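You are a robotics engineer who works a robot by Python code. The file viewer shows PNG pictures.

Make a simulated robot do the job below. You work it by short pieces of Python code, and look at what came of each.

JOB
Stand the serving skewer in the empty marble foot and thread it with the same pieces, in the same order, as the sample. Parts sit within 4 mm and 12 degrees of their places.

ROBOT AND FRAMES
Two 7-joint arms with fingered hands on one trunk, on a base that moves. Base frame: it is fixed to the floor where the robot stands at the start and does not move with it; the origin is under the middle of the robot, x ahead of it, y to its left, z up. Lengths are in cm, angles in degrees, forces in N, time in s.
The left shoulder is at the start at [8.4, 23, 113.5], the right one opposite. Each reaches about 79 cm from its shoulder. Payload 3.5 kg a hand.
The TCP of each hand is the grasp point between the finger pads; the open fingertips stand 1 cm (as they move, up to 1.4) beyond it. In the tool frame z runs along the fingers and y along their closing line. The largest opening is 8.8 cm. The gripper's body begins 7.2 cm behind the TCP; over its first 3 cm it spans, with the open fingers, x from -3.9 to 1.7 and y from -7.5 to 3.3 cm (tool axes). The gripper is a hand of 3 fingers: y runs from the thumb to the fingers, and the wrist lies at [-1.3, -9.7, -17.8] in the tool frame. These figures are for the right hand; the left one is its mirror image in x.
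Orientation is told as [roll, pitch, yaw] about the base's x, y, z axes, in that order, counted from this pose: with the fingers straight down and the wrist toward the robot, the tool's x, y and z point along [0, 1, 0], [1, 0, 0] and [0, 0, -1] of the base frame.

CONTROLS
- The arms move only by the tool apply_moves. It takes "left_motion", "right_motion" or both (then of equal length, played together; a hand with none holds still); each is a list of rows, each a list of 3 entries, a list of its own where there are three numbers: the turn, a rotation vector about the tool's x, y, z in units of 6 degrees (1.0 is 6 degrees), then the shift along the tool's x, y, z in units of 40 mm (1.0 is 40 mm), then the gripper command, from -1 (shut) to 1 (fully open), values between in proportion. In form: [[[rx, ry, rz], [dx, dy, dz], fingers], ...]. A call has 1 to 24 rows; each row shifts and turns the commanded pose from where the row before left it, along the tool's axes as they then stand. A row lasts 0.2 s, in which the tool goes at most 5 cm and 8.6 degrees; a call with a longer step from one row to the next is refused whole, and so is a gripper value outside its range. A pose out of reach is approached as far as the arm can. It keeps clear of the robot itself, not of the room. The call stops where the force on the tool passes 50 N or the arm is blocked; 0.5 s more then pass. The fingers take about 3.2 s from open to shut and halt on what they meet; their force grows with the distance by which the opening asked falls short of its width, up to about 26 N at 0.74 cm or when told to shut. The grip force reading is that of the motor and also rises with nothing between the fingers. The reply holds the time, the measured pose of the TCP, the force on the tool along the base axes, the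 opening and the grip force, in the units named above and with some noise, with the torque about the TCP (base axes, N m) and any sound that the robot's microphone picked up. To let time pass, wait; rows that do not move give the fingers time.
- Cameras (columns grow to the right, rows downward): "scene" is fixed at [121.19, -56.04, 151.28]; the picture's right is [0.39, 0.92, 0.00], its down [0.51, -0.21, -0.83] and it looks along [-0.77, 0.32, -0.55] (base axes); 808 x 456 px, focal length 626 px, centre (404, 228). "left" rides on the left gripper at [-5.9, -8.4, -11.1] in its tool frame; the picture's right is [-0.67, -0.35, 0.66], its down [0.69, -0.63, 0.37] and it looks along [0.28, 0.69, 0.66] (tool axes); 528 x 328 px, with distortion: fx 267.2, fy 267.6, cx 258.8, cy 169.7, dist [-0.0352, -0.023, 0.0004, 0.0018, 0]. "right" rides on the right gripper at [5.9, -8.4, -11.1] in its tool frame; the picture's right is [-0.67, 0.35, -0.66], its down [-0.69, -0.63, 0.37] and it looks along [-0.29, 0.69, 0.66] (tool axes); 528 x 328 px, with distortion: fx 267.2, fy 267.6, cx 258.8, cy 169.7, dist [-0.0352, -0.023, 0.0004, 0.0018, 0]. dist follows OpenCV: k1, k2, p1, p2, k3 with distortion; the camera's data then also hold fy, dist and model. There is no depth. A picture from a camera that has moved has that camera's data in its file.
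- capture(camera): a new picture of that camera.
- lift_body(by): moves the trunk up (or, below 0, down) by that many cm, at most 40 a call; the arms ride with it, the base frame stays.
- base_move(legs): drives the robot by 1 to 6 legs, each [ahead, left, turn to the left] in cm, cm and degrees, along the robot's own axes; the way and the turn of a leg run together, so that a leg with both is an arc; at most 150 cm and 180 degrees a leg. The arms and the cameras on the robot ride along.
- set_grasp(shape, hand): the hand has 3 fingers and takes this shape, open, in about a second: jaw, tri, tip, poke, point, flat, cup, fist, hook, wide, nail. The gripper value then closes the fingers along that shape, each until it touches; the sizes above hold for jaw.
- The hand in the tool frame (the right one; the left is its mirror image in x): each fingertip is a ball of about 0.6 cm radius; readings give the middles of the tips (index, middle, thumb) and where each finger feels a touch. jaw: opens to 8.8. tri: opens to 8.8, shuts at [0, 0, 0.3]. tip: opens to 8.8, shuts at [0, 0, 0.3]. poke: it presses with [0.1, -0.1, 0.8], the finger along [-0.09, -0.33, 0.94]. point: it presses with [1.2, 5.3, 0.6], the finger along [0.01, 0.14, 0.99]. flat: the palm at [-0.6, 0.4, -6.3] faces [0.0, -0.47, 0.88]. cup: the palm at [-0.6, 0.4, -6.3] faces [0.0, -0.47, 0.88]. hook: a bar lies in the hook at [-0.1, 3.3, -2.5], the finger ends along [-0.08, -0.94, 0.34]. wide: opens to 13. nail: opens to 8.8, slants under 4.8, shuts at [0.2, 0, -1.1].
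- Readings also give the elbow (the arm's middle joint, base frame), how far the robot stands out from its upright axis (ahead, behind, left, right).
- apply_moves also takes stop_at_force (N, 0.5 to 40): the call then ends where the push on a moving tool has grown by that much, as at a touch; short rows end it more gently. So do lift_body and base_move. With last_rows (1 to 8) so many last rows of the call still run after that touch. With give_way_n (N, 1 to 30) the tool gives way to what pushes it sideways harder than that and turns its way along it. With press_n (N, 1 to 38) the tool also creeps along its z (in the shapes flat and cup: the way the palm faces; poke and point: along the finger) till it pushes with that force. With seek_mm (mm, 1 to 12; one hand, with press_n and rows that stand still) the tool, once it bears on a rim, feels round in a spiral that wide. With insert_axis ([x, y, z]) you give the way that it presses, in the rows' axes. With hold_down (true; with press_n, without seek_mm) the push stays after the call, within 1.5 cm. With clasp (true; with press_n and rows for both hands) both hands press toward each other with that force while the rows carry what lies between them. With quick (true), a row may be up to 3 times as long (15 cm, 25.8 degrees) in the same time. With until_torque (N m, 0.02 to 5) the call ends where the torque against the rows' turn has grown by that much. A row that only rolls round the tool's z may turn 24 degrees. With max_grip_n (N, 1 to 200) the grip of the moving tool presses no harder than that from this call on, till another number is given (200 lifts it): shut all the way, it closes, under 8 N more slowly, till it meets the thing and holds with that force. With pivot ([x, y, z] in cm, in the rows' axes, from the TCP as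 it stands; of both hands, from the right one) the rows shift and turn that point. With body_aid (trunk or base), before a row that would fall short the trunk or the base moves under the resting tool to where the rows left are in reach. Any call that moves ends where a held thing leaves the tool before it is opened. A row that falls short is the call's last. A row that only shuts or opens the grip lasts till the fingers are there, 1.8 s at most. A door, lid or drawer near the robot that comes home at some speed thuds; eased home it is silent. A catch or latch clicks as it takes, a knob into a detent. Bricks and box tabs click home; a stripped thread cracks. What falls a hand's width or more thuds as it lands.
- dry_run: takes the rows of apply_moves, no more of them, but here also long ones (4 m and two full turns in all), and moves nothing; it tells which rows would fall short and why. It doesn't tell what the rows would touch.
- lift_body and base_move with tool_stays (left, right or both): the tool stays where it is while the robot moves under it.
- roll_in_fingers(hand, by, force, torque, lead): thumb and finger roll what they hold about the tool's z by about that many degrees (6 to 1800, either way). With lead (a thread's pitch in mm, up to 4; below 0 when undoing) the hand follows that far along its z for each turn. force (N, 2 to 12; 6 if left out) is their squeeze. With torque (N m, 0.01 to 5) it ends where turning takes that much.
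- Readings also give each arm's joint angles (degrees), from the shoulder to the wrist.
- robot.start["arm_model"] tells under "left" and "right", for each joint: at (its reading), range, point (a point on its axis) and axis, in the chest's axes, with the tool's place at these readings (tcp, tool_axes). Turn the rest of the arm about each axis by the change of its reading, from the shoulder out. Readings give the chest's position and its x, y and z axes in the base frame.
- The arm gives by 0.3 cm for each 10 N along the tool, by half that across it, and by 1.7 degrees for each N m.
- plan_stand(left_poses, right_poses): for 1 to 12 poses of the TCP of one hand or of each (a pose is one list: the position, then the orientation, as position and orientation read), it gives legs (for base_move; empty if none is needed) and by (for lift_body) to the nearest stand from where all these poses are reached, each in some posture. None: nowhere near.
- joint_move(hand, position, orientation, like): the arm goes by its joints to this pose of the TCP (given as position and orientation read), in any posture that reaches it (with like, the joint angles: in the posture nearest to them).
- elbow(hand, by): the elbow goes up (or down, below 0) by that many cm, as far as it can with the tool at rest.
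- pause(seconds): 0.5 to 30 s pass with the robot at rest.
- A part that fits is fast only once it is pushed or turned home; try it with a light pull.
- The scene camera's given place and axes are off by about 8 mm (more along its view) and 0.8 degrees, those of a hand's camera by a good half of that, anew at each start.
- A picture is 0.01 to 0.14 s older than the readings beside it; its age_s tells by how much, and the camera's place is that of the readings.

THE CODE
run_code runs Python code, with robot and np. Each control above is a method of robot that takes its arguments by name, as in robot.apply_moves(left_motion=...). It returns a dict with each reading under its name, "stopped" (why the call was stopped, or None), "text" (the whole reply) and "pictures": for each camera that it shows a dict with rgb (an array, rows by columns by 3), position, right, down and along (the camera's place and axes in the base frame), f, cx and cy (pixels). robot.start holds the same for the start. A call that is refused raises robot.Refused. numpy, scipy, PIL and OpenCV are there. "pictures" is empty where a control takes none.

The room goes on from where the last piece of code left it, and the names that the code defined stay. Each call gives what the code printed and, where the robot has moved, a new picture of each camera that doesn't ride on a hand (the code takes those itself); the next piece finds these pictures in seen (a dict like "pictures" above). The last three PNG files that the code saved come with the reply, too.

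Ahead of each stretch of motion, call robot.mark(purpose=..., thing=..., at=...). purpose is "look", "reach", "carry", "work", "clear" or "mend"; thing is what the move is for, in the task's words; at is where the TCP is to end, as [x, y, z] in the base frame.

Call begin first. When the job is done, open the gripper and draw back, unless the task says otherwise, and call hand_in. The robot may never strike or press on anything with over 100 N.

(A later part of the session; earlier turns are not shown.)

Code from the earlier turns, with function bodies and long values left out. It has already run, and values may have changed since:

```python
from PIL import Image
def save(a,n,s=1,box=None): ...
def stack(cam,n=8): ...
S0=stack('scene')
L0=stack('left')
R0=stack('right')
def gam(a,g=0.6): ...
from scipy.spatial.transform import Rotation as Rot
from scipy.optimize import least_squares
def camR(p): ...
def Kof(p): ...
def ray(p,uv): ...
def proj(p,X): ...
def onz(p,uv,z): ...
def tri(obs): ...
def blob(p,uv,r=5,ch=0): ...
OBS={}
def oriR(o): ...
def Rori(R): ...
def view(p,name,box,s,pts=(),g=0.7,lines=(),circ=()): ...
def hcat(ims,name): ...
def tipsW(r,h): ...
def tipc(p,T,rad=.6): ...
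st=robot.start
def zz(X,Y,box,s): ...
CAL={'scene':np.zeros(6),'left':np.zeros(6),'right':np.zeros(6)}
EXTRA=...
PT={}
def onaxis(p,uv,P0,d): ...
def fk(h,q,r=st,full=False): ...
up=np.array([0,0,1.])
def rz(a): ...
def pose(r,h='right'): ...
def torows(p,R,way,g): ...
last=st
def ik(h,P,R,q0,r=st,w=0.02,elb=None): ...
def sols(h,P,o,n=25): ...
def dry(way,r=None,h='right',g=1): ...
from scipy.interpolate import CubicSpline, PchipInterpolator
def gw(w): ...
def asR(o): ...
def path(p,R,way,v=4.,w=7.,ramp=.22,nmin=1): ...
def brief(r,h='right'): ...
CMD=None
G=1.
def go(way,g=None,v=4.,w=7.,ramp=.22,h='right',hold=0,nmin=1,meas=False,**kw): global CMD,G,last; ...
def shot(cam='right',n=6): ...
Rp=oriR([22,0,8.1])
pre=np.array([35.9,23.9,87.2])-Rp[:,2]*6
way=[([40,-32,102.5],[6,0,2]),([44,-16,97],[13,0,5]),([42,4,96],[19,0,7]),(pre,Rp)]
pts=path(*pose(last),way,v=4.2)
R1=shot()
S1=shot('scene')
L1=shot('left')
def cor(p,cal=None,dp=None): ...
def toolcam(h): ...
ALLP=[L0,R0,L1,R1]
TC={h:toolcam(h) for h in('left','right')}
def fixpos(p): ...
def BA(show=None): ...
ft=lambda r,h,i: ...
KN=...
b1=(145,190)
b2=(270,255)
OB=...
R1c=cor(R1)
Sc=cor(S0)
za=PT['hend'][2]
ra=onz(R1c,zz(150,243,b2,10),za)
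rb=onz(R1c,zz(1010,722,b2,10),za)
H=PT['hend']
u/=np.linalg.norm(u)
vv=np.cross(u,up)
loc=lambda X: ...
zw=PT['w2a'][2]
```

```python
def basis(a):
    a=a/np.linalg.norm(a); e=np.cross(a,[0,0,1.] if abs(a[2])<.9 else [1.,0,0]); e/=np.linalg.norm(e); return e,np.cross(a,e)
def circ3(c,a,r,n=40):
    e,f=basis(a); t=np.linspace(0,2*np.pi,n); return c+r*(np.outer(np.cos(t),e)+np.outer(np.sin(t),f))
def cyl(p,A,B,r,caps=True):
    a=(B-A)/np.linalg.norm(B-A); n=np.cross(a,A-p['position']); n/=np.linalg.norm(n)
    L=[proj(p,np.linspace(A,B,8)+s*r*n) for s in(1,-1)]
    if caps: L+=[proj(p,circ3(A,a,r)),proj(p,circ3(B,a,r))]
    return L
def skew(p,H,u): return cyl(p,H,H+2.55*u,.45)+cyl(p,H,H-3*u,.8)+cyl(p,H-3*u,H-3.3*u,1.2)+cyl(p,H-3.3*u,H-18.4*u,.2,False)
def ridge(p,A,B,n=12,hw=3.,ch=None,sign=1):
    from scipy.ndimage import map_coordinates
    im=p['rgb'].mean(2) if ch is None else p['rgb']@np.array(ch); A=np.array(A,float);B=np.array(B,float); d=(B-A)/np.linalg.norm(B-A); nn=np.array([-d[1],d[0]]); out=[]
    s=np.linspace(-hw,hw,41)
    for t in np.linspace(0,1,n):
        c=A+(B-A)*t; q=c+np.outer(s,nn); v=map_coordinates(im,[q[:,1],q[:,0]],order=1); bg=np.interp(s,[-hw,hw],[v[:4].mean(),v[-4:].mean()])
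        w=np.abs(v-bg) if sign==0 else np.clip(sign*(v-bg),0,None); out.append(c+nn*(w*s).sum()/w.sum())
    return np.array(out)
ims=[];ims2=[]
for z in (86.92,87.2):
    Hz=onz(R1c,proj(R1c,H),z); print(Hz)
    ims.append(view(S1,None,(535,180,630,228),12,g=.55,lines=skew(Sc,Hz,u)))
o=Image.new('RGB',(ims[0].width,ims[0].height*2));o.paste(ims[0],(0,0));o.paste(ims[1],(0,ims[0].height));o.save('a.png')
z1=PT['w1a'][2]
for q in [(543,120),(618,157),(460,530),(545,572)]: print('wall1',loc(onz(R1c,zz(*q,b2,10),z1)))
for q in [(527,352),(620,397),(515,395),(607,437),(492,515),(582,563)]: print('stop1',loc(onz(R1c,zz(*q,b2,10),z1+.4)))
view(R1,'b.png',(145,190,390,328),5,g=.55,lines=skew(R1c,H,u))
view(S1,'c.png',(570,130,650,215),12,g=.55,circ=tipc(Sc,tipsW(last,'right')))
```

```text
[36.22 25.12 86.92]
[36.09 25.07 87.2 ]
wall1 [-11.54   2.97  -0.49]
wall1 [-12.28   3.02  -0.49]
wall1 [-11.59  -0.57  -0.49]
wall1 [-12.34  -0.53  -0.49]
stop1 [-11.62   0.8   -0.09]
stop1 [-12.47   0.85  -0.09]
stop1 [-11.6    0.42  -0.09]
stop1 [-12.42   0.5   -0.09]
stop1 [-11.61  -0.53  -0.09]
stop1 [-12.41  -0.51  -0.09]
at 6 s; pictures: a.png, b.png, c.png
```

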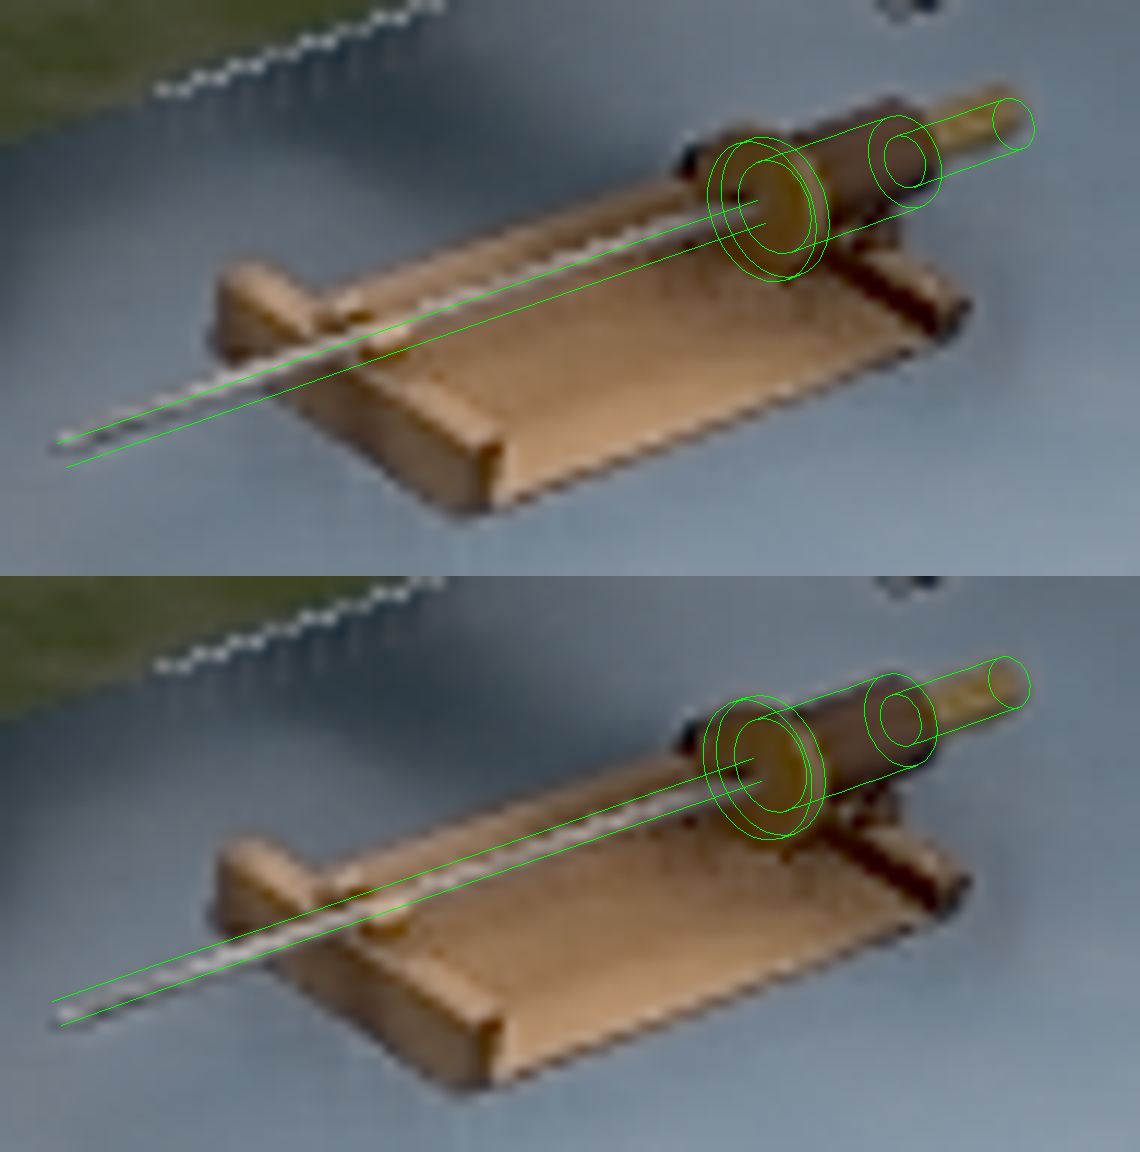

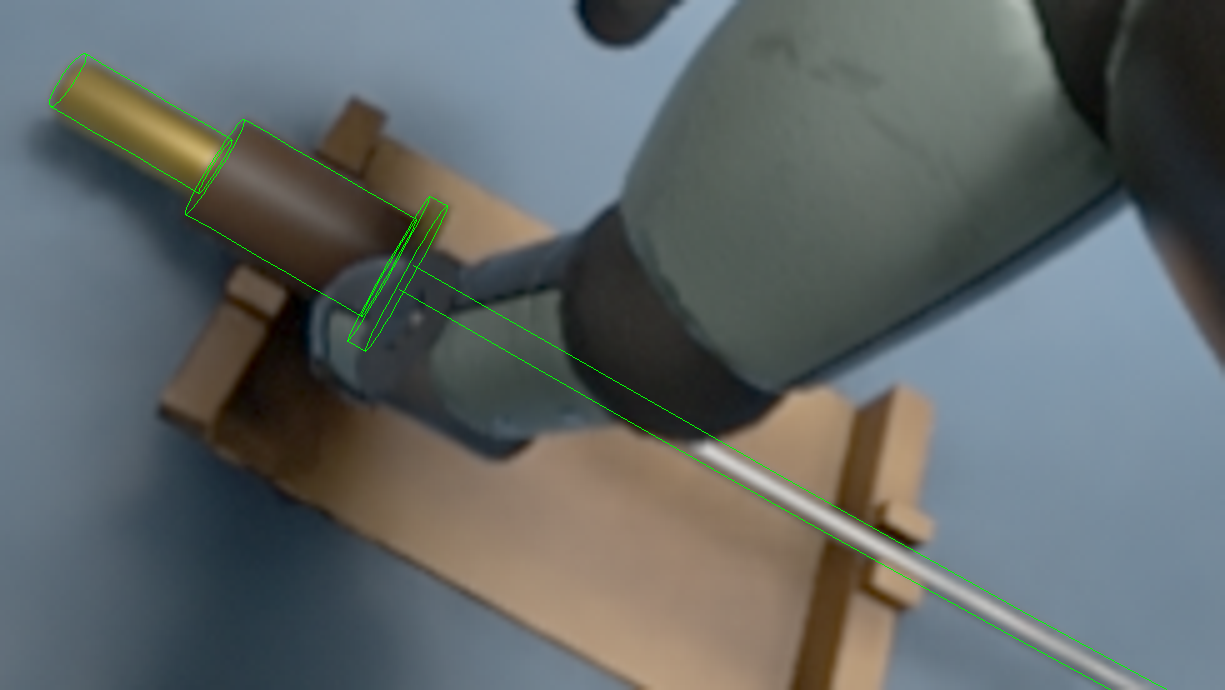

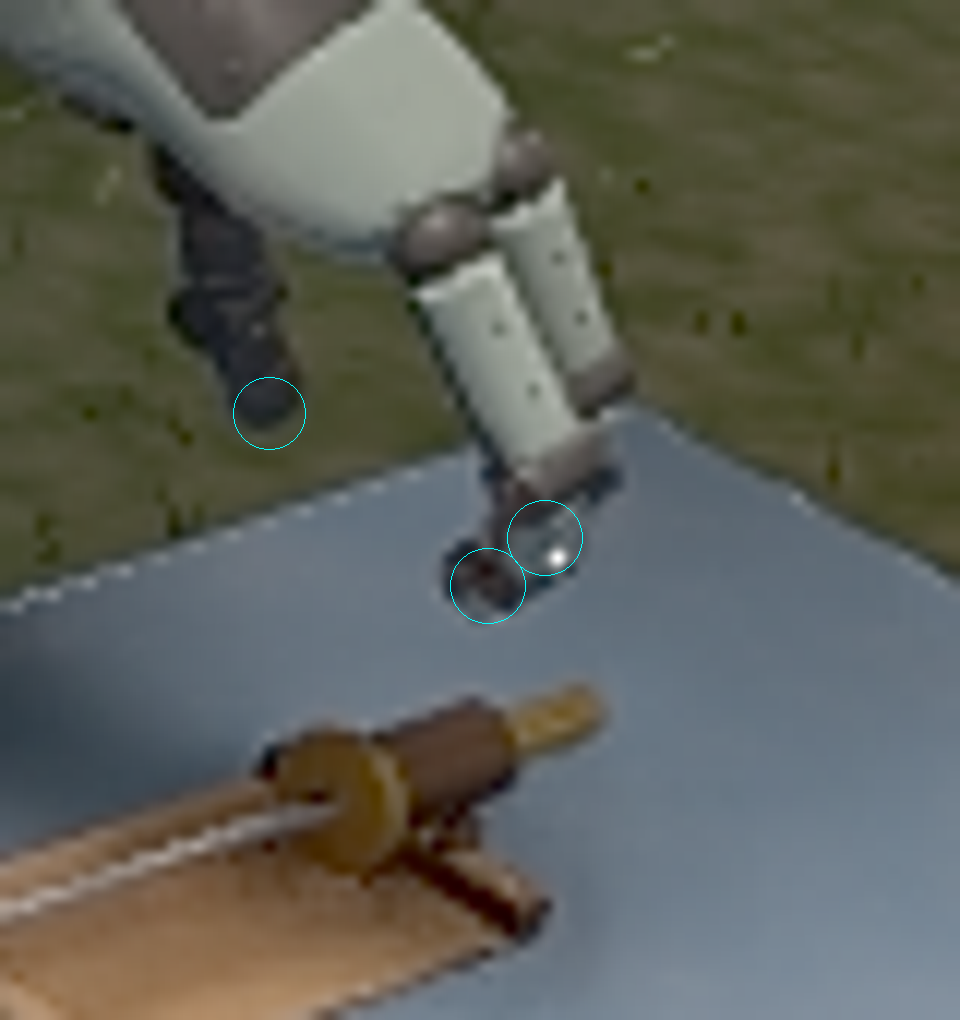

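```python
H=onz(R1c,proj(R1c,H),87.15)
Rp=oriR([22,0,7.8]); gp=H-1.67*u+up*.33+vv*0.03; print(gp)
robot.mark(purpose='reach',thing='serving skewer',at=gp.tolist())
go([(gp,Rp)],g=gw(3.0),v=1.0,meas=True,stop_at_force=5)
R2=shot(); S2=shot('scene'); fixpos(R2); R2c=cor(R2)
print([loc(t) for t in tipsW(last,'right')])
view(R2,'a.png',(160,140,360,300),6,g=.5,lines=skew(R2c,H,u),circ=tipc(R2c,tipsW(last,'right')))
view(S2,'c.png',(570,150,650,225),12,g=.55,circ=tipc(Sc,tipsW(last,'right')))
```

```text
[36.37 23.43 87.48]
8 rows
stopped None t 9.2
   right_position: [36.32, 23.3, 87.39]
   right_orientation: [21.8, 0.0, 8.0]
   right_ft_force: [1.0, -0.3, -0.5]
   right_ft_torque: [0.02, -0.01, 0.01]
   right_grip_width: 2.74
   right_finger_force: 0.1
   right_shape: jaw
   right_fingertips: [[0.5, 2.14, 0.33], [-0.87, 2.08, 0.31], [-0.1, -2.14, 0.31]]
   right_joint angles: [82.5, 0.2, -72.9, 98.0, 60.8, -105.0, 141.4]
   right_elbow: [34.75, -13.07, 100.62]
   right joints allow a turn about the tool's z of: [30.0, -110.0]
   robot x, y, heading: [0.18, 0.23, -0.1]
   chest position: [2.99, 0.03, 111.24]
[array([-1.19,  2.1 ,  0.12]), array([-2.47,  2.05, -0.37]), array([-1.77, -2.17, -0.08])]
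at 9 s; pictures: scene, a.png, c.png
```

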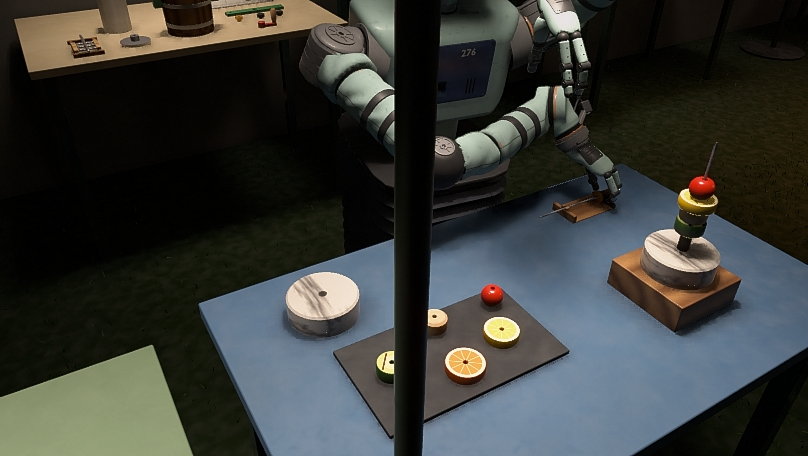

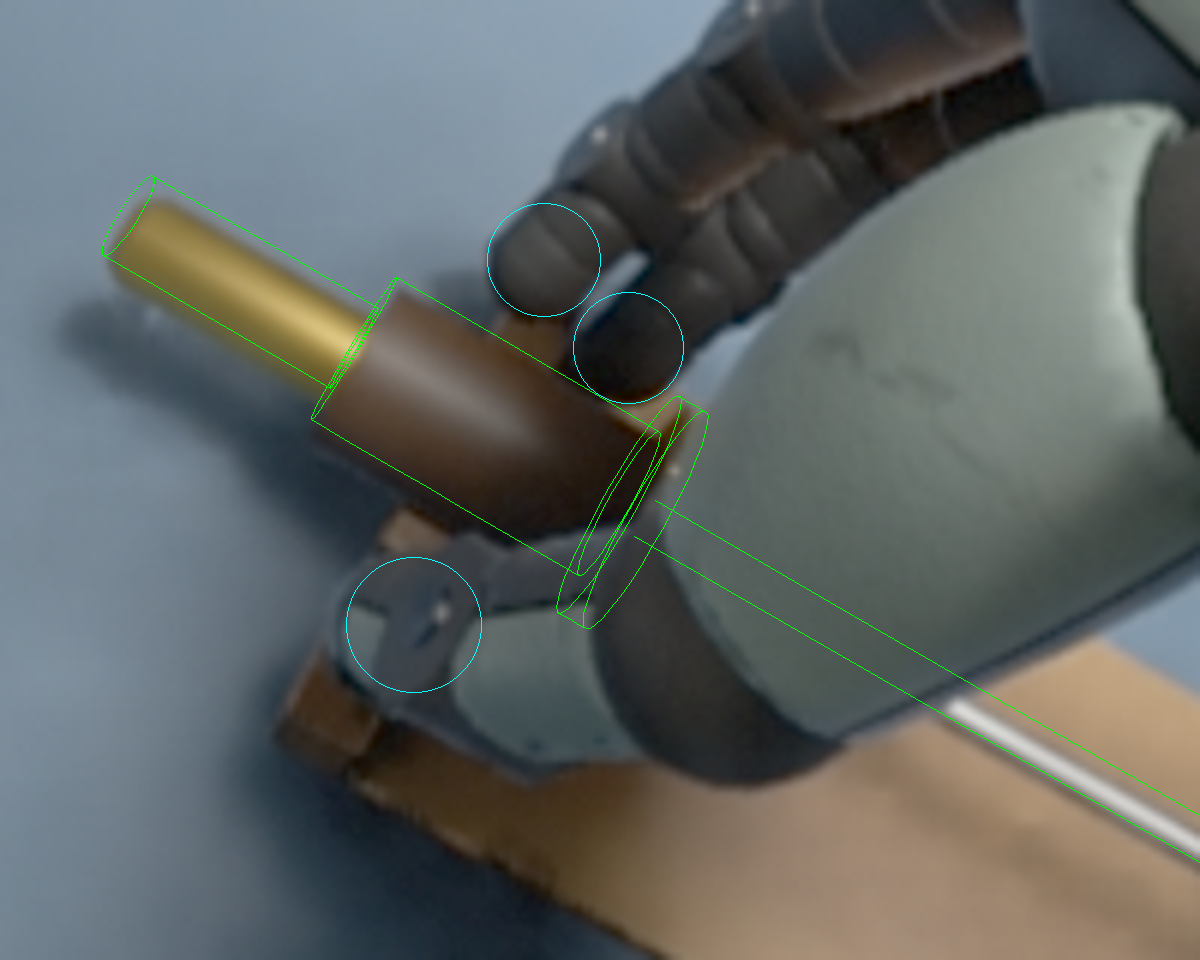

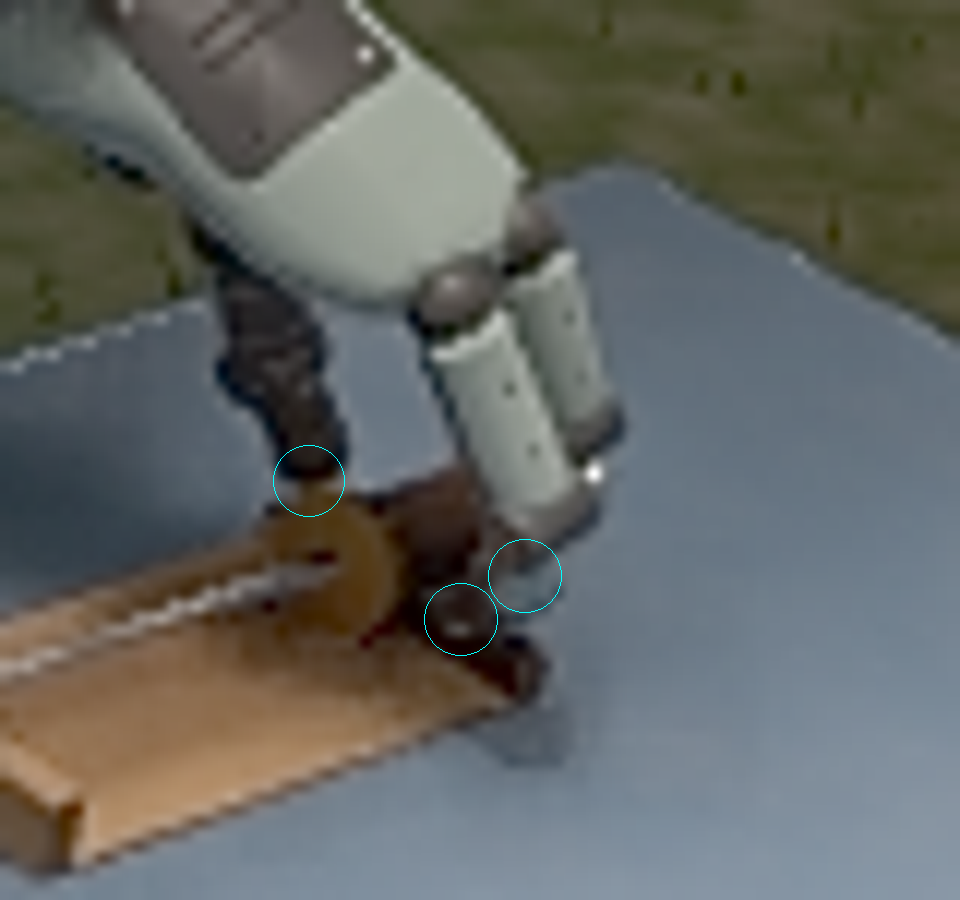

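```python
def rows_(rows,**kw):
    global last,CMD,G
    last=robot.apply_moves(right_motion=rows,**kw); G=rows[-1][2]
    if last['stopped']: CMD=None
    brief(last); return last
Z=[0,0,0]
t=CMD[0]-up*.22-vv*.03+u*.05
rows=torows(*CMD,[(t,Rp)],G)+[[Z,Z,-1]]*2
CMD=(t,Rp)
rows_(rows,max_grip_n=15)
R3=shot(); S3=shot('scene'); fixpos(R3); R3c=cor(R3)
print([loc(t) for t in tipsW(last,'right')])
view(R3,'a.png',(160,140,400,328),5,g=.5,lines=skew(R3c,H,u),circ=tipc(R3c,tipsW(last,'right')))
view(S3,'c.png',(530,150,650,235),10,g=.55,circ=tipc(Sc,tipsW(last,'right')),lines=skew(Sc,H,u))
```

```text
stopped None t 10.6
   right_position: [36.44, 23.44, 87.28]
   right_orientation: [22.0, -0.1, 7.9]
   right_ft_force: [2.7, 0.9, 2.6]
   right_mean force: [2.58, 0.7, 1.84]
   right_ft_torque: [0.01, -0.05, -0.03]
   right_grip_width: 1.43
   right_finger_force: 14.7
   right_shape: jaw
   right_fingertips: [[0.47, 1.37, 0.4], [-0.99, 1.55, 0.32], [0.01, -0.98, 0.19]]
   right_touch: [[0.32, 1.19, 0.65], [-0.75, 1.48, 0.96], [-0.23, -0.9, 0.6]]
   right_joint angles: [82.4, 0.1, -73.0, 97.8, 60.4, -104.9, 141.4]
   right_elbow: [34.75, -13.07, 100.62]
   right joints allow a turn about the tool's z of: [30.0, -120.0]
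   robot x, y, heading: [0.18, 0.23, -0.1]
   chest position: [3.03, 0.04, 111.24]
[array([-1.08,  1.47, -0.06]), array([-2.46,  1.66, -0.53]), array([-1.59, -0.88, -0.04])]
at 11 s; pictures: scene, a.png, c.png
```

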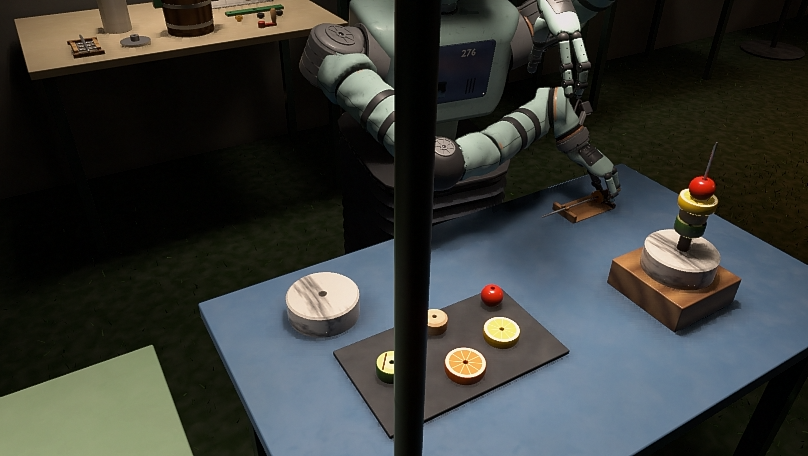

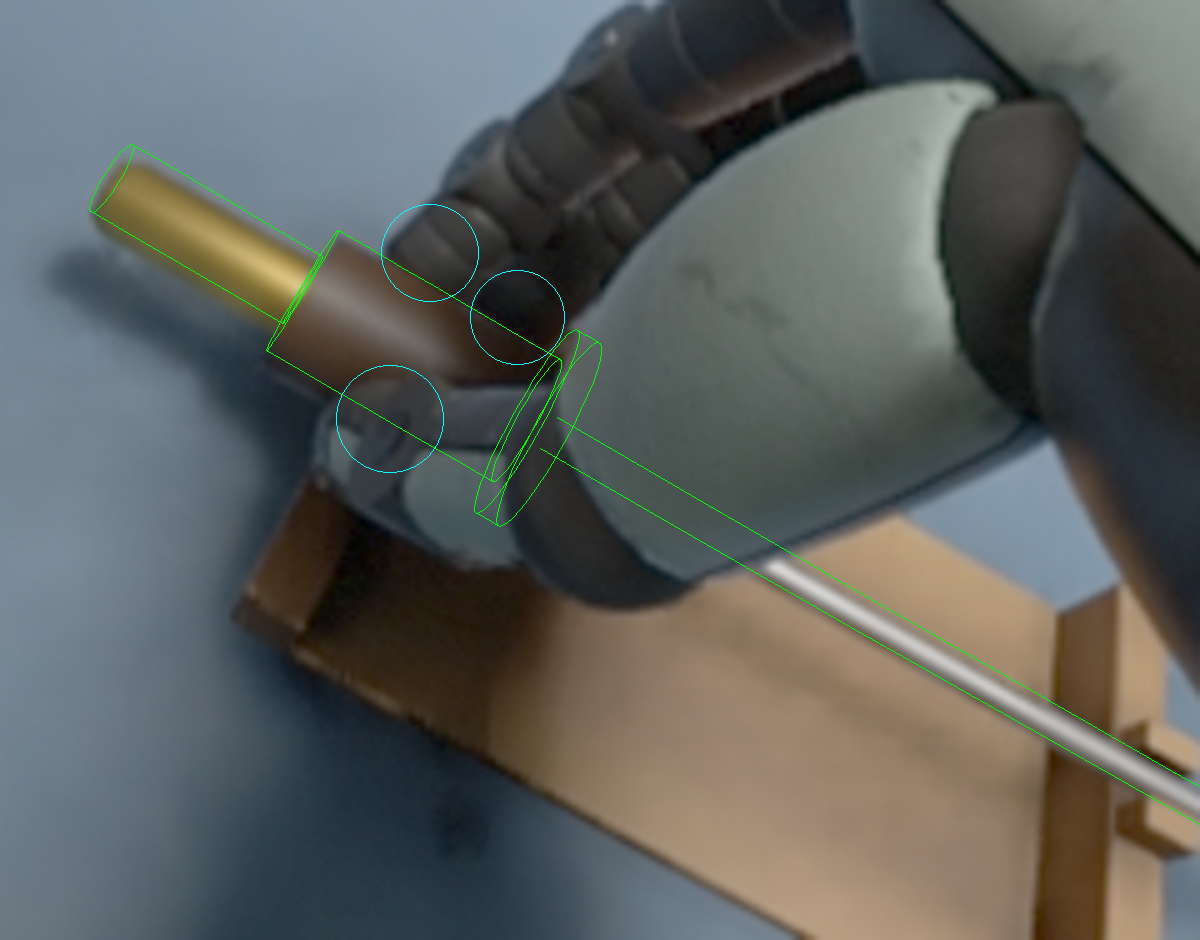

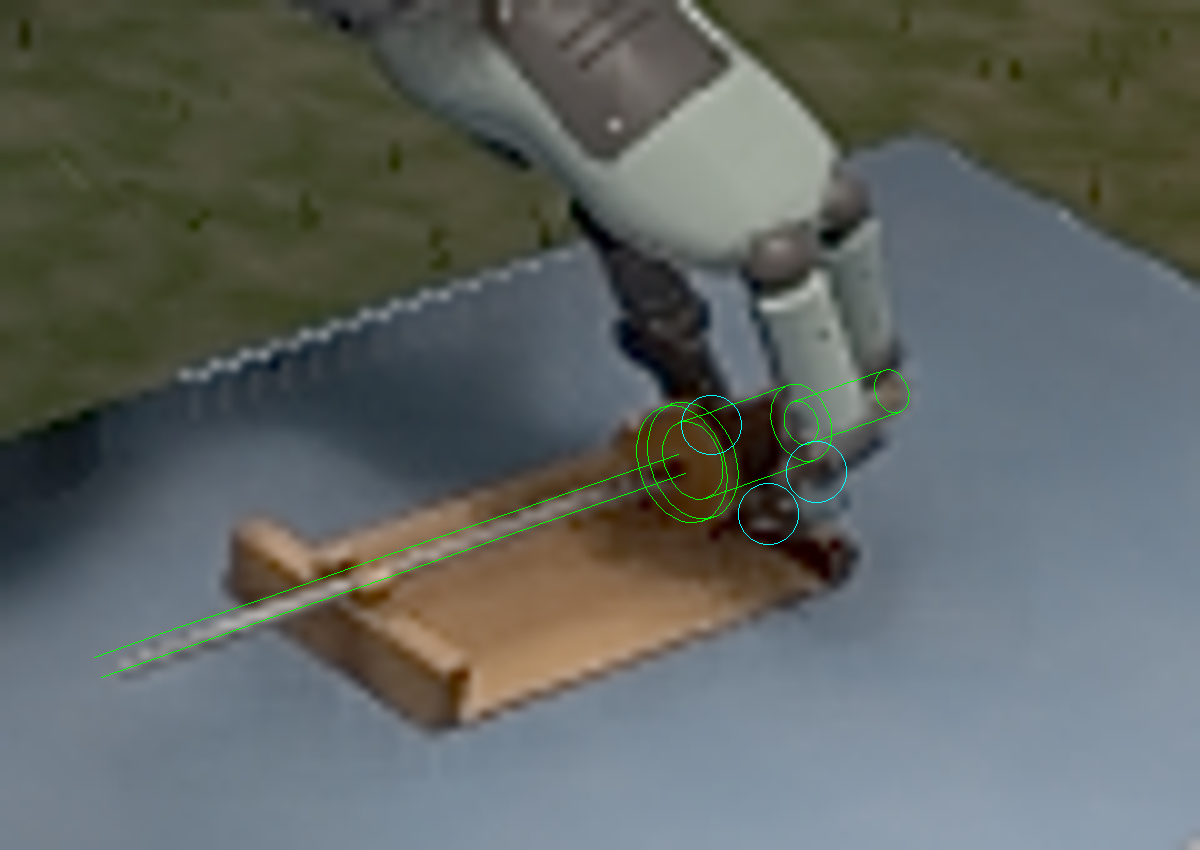

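```python
robot.mark(purpose='carry',thing='serving skewer',at=[47.3,-38.1,95.0])
t=CMD[0]+up*4.5
go([(t,Rp)],v=1.5)
R4=shot(); S4=shot('scene'); fixpos(R4); R4c=cor(R4)
view(R4,'a.png',(160,140,400,328),5,g=.5,lines=skew(R4c,H+up*4.5,u),circ=tipc(R4c,tipsW(last,'right')))
view(S4,'c.png',(530,140,650,235),10,g=.55,circ=tipc(Sc,tipsW(last,'right')),lines=skew(Sc,H+up*4.5,u))
```

```text
4 rows
stopped None t 11.8
   right_position: [36.24, 23.4, 91.74]
   right_orientation: [22.0, 0.0, 8.0]
   right_ft_force: [-0.3, 0.1, 0.3]
   right_ft_torque: [-0.03, 0.01, 0.04]
   right_grip_width: 1.41
   right_finger_force: 14.4
   right_shape: jaw
   right_fingertips: [[0.47, 1.37, 0.4], [-0.92, 1.5, 0.3], [0.03, -0.97, 0.24]]
   right_touch: [[0.38, 0.99, 0.4], [-0.91, 1.04, 0.25], [-0.01, -0.63, 0.19]]
   right_joint angles: [86.0, 0.1, -67.7, 99.8, 67.6, -111.3, 142.8]
   right_elbow: [35.51, -12.77, 102.91]
   right joints allow a turn about the tool's z of: [20.0, -80.0]
   robot x, y, heading: [0.18, 0.23, -0.1]
   chest position: [2.98, 0.04, 111.24]
at 12 s; pictures: scene, a.png, c.png
```

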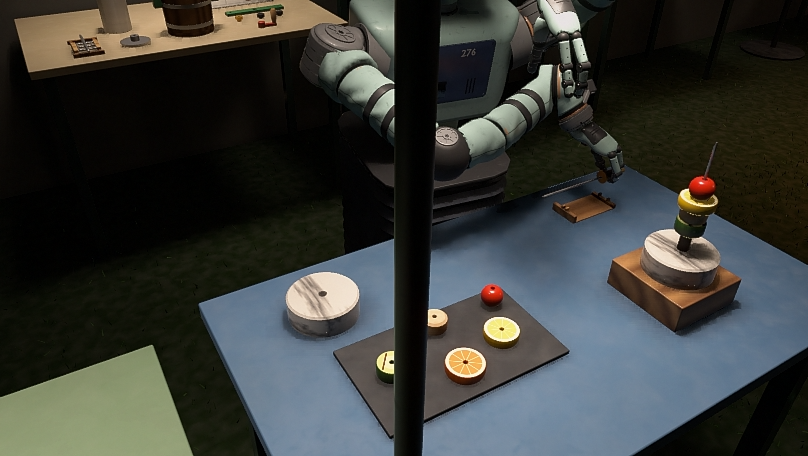

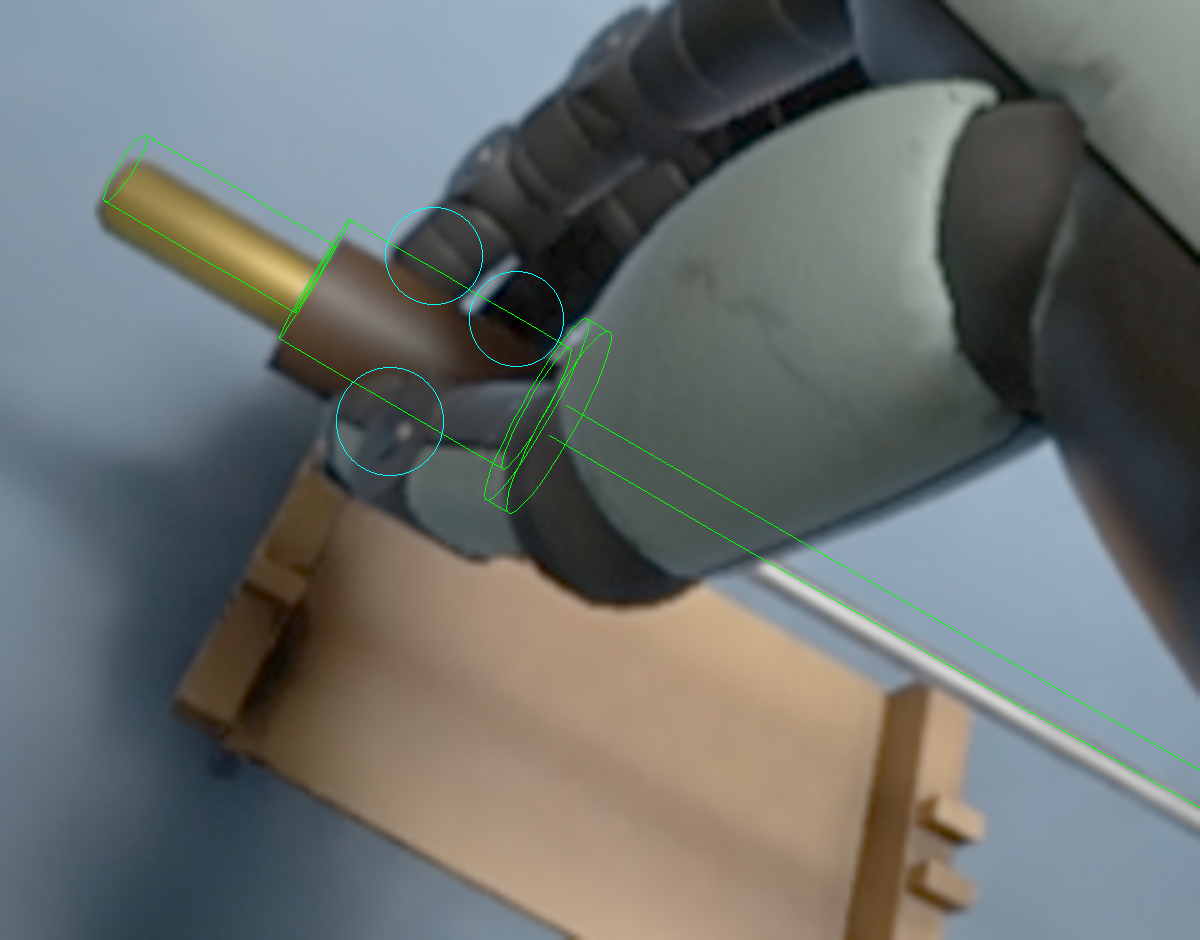

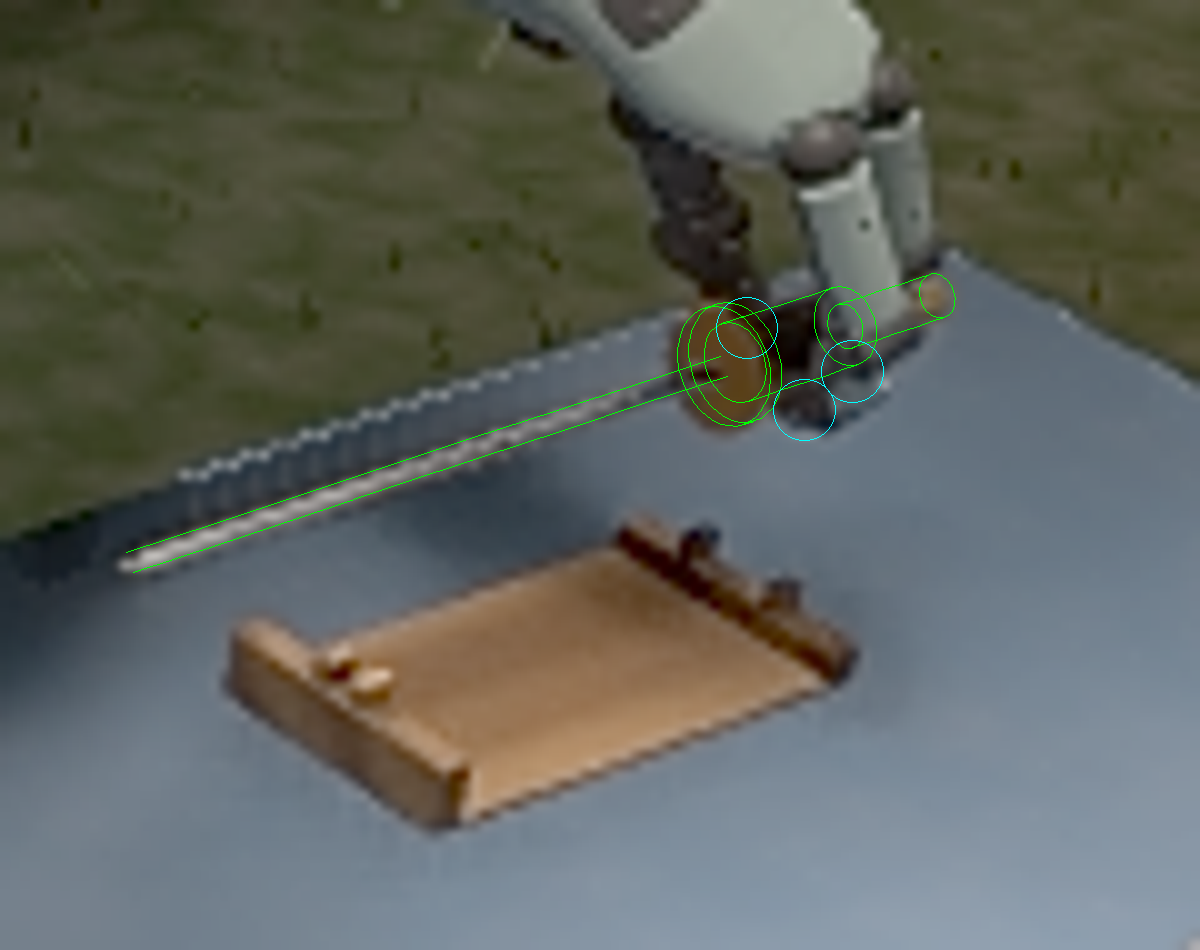

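```python
Pc,Rc_=CMD
Ht=Rp.T@(H+up*4.5-Pc-vv*.05-up*.1); ut=Rp.T@u; print(Ht,ut)
F=PT['foot'].copy()
Ri=oriR([-68,0,-5]); print(Ri@ut)
hov=F+up*(1.3+2.55)-Ri@Ht; print(hov)
way=[([43,12,95],[8,0,6]),([48,-6,96.5],[-20,0,3]),([48.5,-25,97],[-52,0,-2]),(hov+[0,1.0,1.5],Ri),(hov,Ri)]
pts=path(*CMD,way,v=4,w=6.5); print(len(pts)); print(dry(pts[:24],g=-1))
def segd(a,b,c,d):
    A=np.linspace(a,b,25);B=np.linspace(c,d,25); return np.linalg.norm(A[:,None]-B[None],axis=2).min()
q=np.array(last['right_joint angles']); TL=tipsW(last,'left')
for P_,R_ in pts:
    q,e=ik('right',P_,R_,q,last); J=fk('right',q,last,True)[2]
    tip=P_+R_@(Ht-18.4*ut)
    print(P_.round(1),q.round(0),J[3].round(0),'tip',tip.round(0),'fore %.0f upper %.0f left %.0f  wrist-left %.0f'%(segd(P_,tip,J[3],J[5]),segd(P_,tip,J[1],J[3]),segd(P_,tip,TL[0],TL[2]),segd(J[3],J[5],TL[0],TL[2])),'cam',(P_+R_@[5.9,-8.4,-11.1]).round(0))
```

```text
[ 1.42 -0.05  0.8 ] [0.93 0.   0.37]
[ 0. -0. -1.]
[ 47.37 -37.94  94.54]
22
every row is in reach
right fingertips at the last pose, as now bent (base frame): [[48.7, -38.3, 94.2], [48.8, -38.7, 95.4], [46.3, -38.0, 94.6]]
[36.6 23.2 91.9] [  86.    1.  -68.  100.   68. -111.  142.] [ 36. -13. 103.] tip [39.  7. 92.] fore 16 upper 23 left 30  wrist-left 19 cam [ 28.  23. 104.]
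[37.2 22.2 92.2] [  86.    2.  -67.  101.   69. -112.  142.] [ 36. -14. 103.] tip [39.  6. 92.] fore 16 upper 22 left 29  wrist-left 18 cam [ 29.  23. 105.]
[38.3 20.6 92.8] [  87.    5.  -66.  102.   72. -114.  141.] [ 37. -15. 104.] tip [40.  4. 94.] fore 16 upper 22 left 27  wrist-left 17 cam [ 30.  22. 105.]
[39.8 18.4 93.6] [  88.    8.  -65.  104.   76. -116.  140.] [ 37. -16. 105.] tip [42.  2. 95.] fore 15 upper 21 left 25  wrist-left 16 cam [ 31.  20. 106.]
[41.5 15.3 94.4] [  89.   13.  -64.  106.   81. -119.  139.] [ 38. -18. 106.] tip [43. -1. 97.] fore 15 upper 20 left 22  wrist-left 14 cam [ 33.  18. 106.]
[43.1 11.8 95. ] [  90.   18.  -64.  108.   87. -123.  138.] [ 39. -21. 107.] tip [45. -4. 99.] fore 14 upper 19 left 20  wrist-left 13 cam [ 34.  15. 107.]
[44.5  8.2 95.5] [  91.   23.  -64.  110.   92. -126.  137.] [ 39. -23. 109.] tip [ 46.  -8. 101.] fore 13 upper 18 left 19  wrist-left 11 cam [ 36.  13. 107.]
[45.8  4.6 95.8] [  93.   27.  -65.  111.   96. -129.  135.] [ 39. -25. 110.] tip [ 47. -11. 103.] fore 13 upper 18 left 18  wrist-left 10 cam [ 37.  10. 107.]
[46.9  0.9 96.1] [  94.   32.  -67.  112.  100. -132.  134.] [ 39. -27. 111.] tip [ 48. -14. 105.] fore 13 upper 17 left 18  wrist-left 9 cam [ 38.   8. 106.]
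[47.7 -2.9 96.4] [  96.   36.  -70.  114.  104. -135.  133.] [ 39. -29. 113.] tip [ 48. -16. 106.] fore 12 upper 17 left 18  wrist-left 9 cam [ 39.   5. 106.]
[48.  -6.7 96.5] [  97.   40.  -73.  116.  107. -138.  133.] [ 38. -31. 114.] tip [ 49. -19. 108.] fore 12 upper 17 left 19  wrist-left 9 cam [ 39.   2. 105.]
[ 48.2 -10.4  96.7] [  99.   44.  -76.  118.  110. -141.  133.] [ 38. -32. 115.] tip [ 49. -21. 109.] fore 12 upper 17 left 20  wrist-left 9 cam [ 39.  -0. 104.]
[ 48.3 -14.   96.8] [ 100.   48.  -80.  120.  113. -144.  133.] [ 37. -34. 116.] tip [ 48. -24. 111.] fore 12 upper 16 left 21  wrist-left 9 cam [ 40.  -3. 103.]
[ 48.4 -17.5  96.9] [ 102.   51.  -84.  121.  114. -147.  133.] [ 36. -35. 117.] tip [ 48. -26. 112.] fore 12 upper 16 left 23  wrist-left 10 cam [ 40.  -6. 102.]
[ 48.5 -21.2  97. ] [ 102.   54.  -89.  123.  114. -150.  132.] [ 36. -37. 118.] tip [ 48. -28. 112.] fore 12 upper 17 left 25  wrist-left 12 cam [ 40.  -9. 100.]
[ 48.5 -25.1  97. ] [ 102.   58.  -92.  124.  113. -153.  132.] [ 35. -38. 118.] tip [ 48. -30. 113.] fore 12 upper 17 left 27  wrist-left 14 cam [ 41. -12.  99.]
[ 48.2 -28.9  96.9] [ 102.   62.  -96.  125.  112. -157.  131.] [ 33. -40. 118.] tip [ 48. -32. 113.] fore 12 upper 17 left 29  wrist-left 17 cam [ 41. -16.  98.]
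[ 47.8 -32.5  96.7] [ 101.   65. -100.  126.  110. -160.  131.] [ 32. -42. 118.] tip [ 48. -34. 113.] fore 13 upper 18 left 31  wrist-left 20 cam [ 40. -19.  96.]
[ 47.5 -35.2  96.4] [  98.   68. -101.  127.  106. -161.  129.] [ 31. -43. 117.] tip [ 47. -36. 113.] fore 13 upper 18 left 33  wrist-left 22 cam [ 40. -22.  95.]
[ 47.4 -37.2  95.9] [  94.   71.  -98.  127.  100. -159.  124.] [ 30. -45. 116.] tip [ 47. -37. 113.] fore 14 upper 19 left 34  wrist-left 24 cam [ 40. -24.  95.]
[ 47.4 -37.8  94.9] [  91.   72.  -97.  126.   95. -157.  122.] [ 30. -45. 115.] tip [ 47. -38. 112.] fore 14 upper 19 left 35  wrist-left 25 cam [ 40. -25.  94.]
[ 47.4 -37.9  94.5] [  90.   72.  -97.  126.   94. -156.  121.] [ 30. -45. 115.] tip [ 47. -38. 111.] fore 14 upper 19 left 35  wrist-left 25 cam [ 40. -25.  93.]
at 12 s; pictures: scene
```

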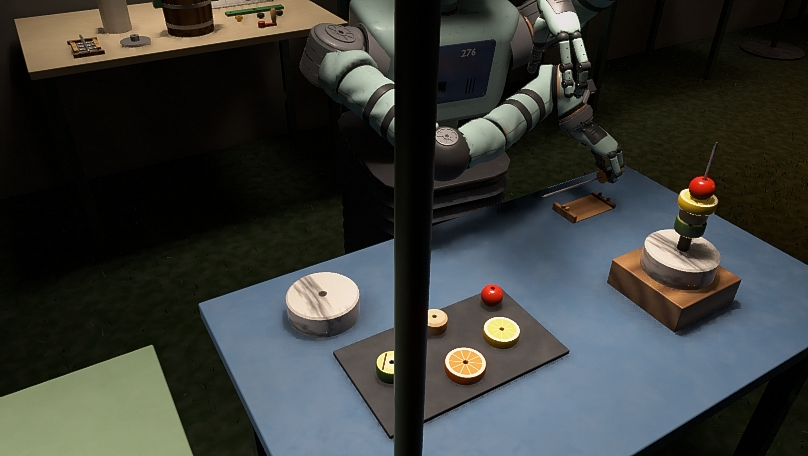

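```python
Ri=oriR([-68,0,2]); hov=F+up*(1.3+2.55)-Ri@Ht
way=[([42,12,94],[9,0,7]),([46.5,-6,94.7],[-19,0,5]),([48,-25,96.5],[-51,0,3]),(hov+[0,1.2,1.4],Ri),(hov,Ri)]
pts=path(*CMD,way,v=4,w=6.5); d=dry(pts,g=-1); print(d)
if d.startswith('every'):
    robot.mark(purpose='carry',thing='serving skewer',at=hov.tolist())
    go(way,v=4,w=6.5)
    R5=shot(); S5=shot('scene'); fixpos(R5); R5c=cor(R5)
    P_,R_=pose(last); Hw=P_+R_@Ht; uw=R_@ut
    view(R5,'a.png',(0,0,528,328),2.4,g=.6,lines=skew(R5c,Hw,uw)+[proj(R5c,circ3(F,up,.6)),proj(R5c,circ3(F,up,5.3))])
    view(S5,'c.png',(270,160,400,345),6,g=.6,lines=skew(Sc,Hw,uw))
```

```text
every row is in reach
right fingertips at the last pose, as now bent (base frame): [[48.8, -38.1, 94.2], [48.9, -38.5, 95.4], [46.4, -38.2, 94.6]]
21 rows
stopped None t 16.9
   right_position: [47.51, -37.91, 94.66]
   right_orientation: [-68.3, 0.0, 2.0]
   right_ft_force: [0.5, 0.4, -0.3]
   right_ft_torque: [0.02, -0.01, -0.03]
   right_grip_width: 1.38
   right_finger_force: 15.3
   right_shape: jaw
   right_fingertips: [[0.63, 1.27, 0.43], [-0.92, 1.5, 0.3], [0.03, -0.97, 0.24]]
   right_touch: [[0.46, 0.93, 0.4], [-0.91, 1.06, 0.35], [0.08, -0.75, 0.23]]
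   right_joint angles: [98.4, 73.1, -108.8, 130.2, 80.5, -141.7, 112.2]
   right_elbow: [29.26, -45.27, 117.61]
   right joints allow a turn about the tool's z of: [10.0, -160.0]
   robot x, y, heading: [0.18, 0.23, -0.1]
   chest position: [2.77, -0.12, 111.49]
at 17 s; pictures: scene, a.png, c.png
```

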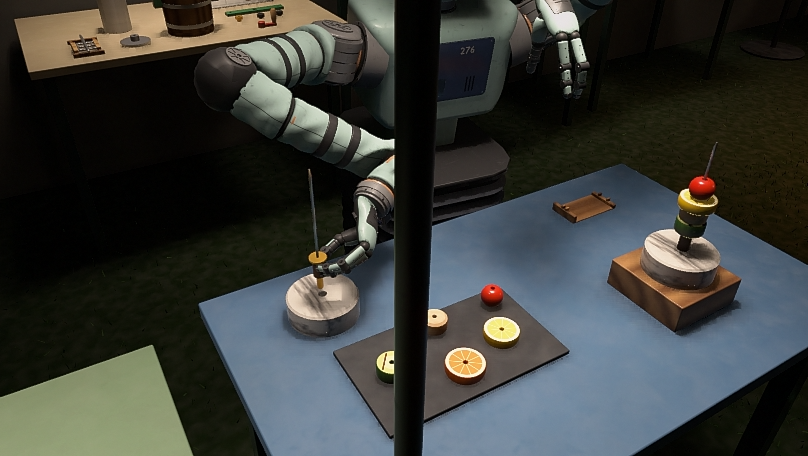

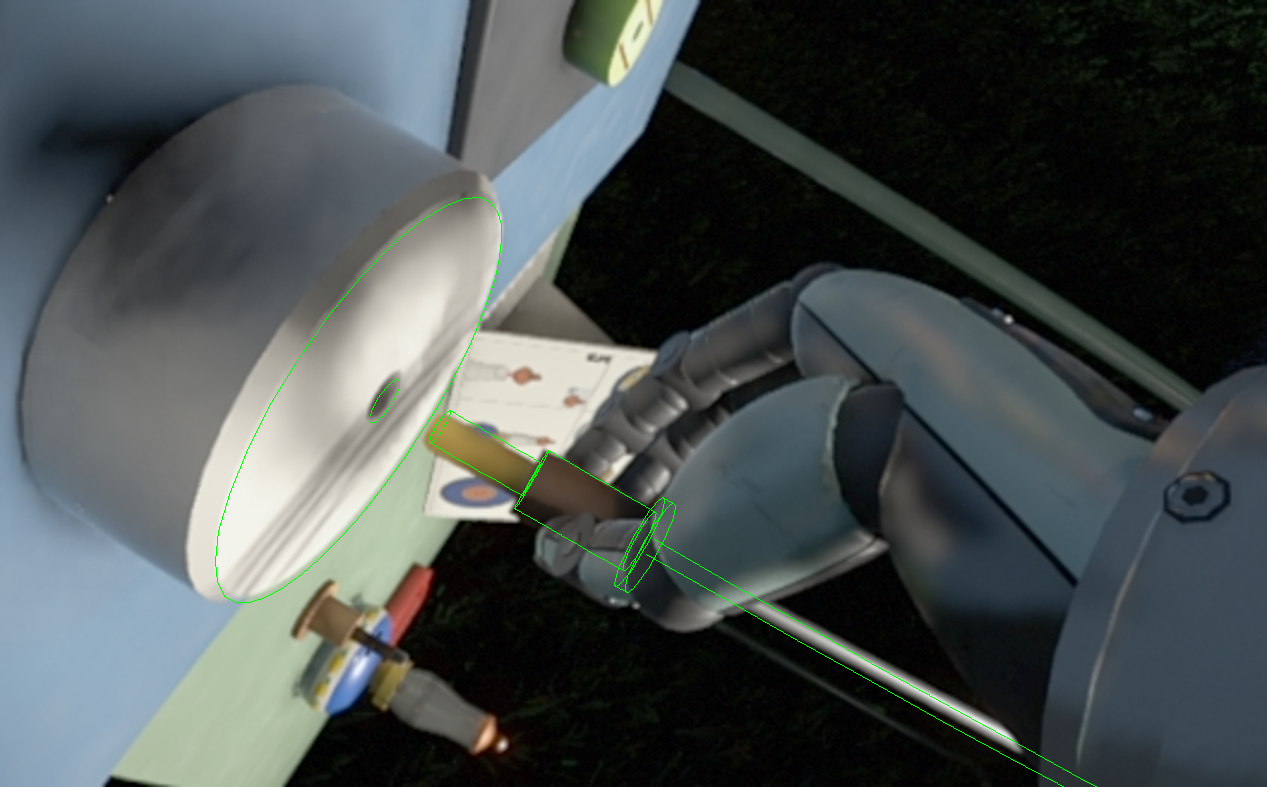

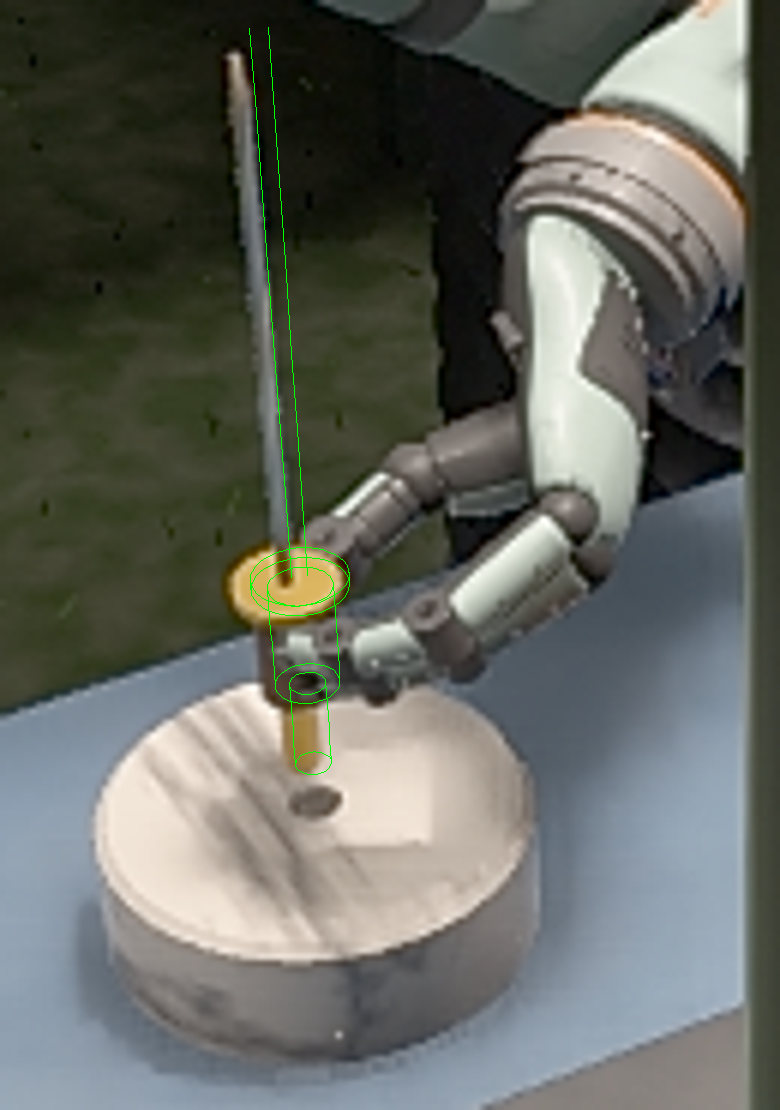

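```python
view(R5,'a.png',(140,140,250,230),10,g=.7)
hcat([view(S5,None,(302,245,342,305),16,g=.8),view(S5,None,(295,162,325,222),16,g=.6)],'b.png')
view(R5,'c.png',(220,0,300,50),10,g=.7,pts=[proj(R5c,PT['zuc'])])
print(blob(R5,(160,166),13),proj(R5c,F),blob(S5,(322,293),6))
```

```text
[159.57 167.68] [159.92 166.69] [321.53 293.11]
at 17 s; pictures: a.png, b.png, c.png
```

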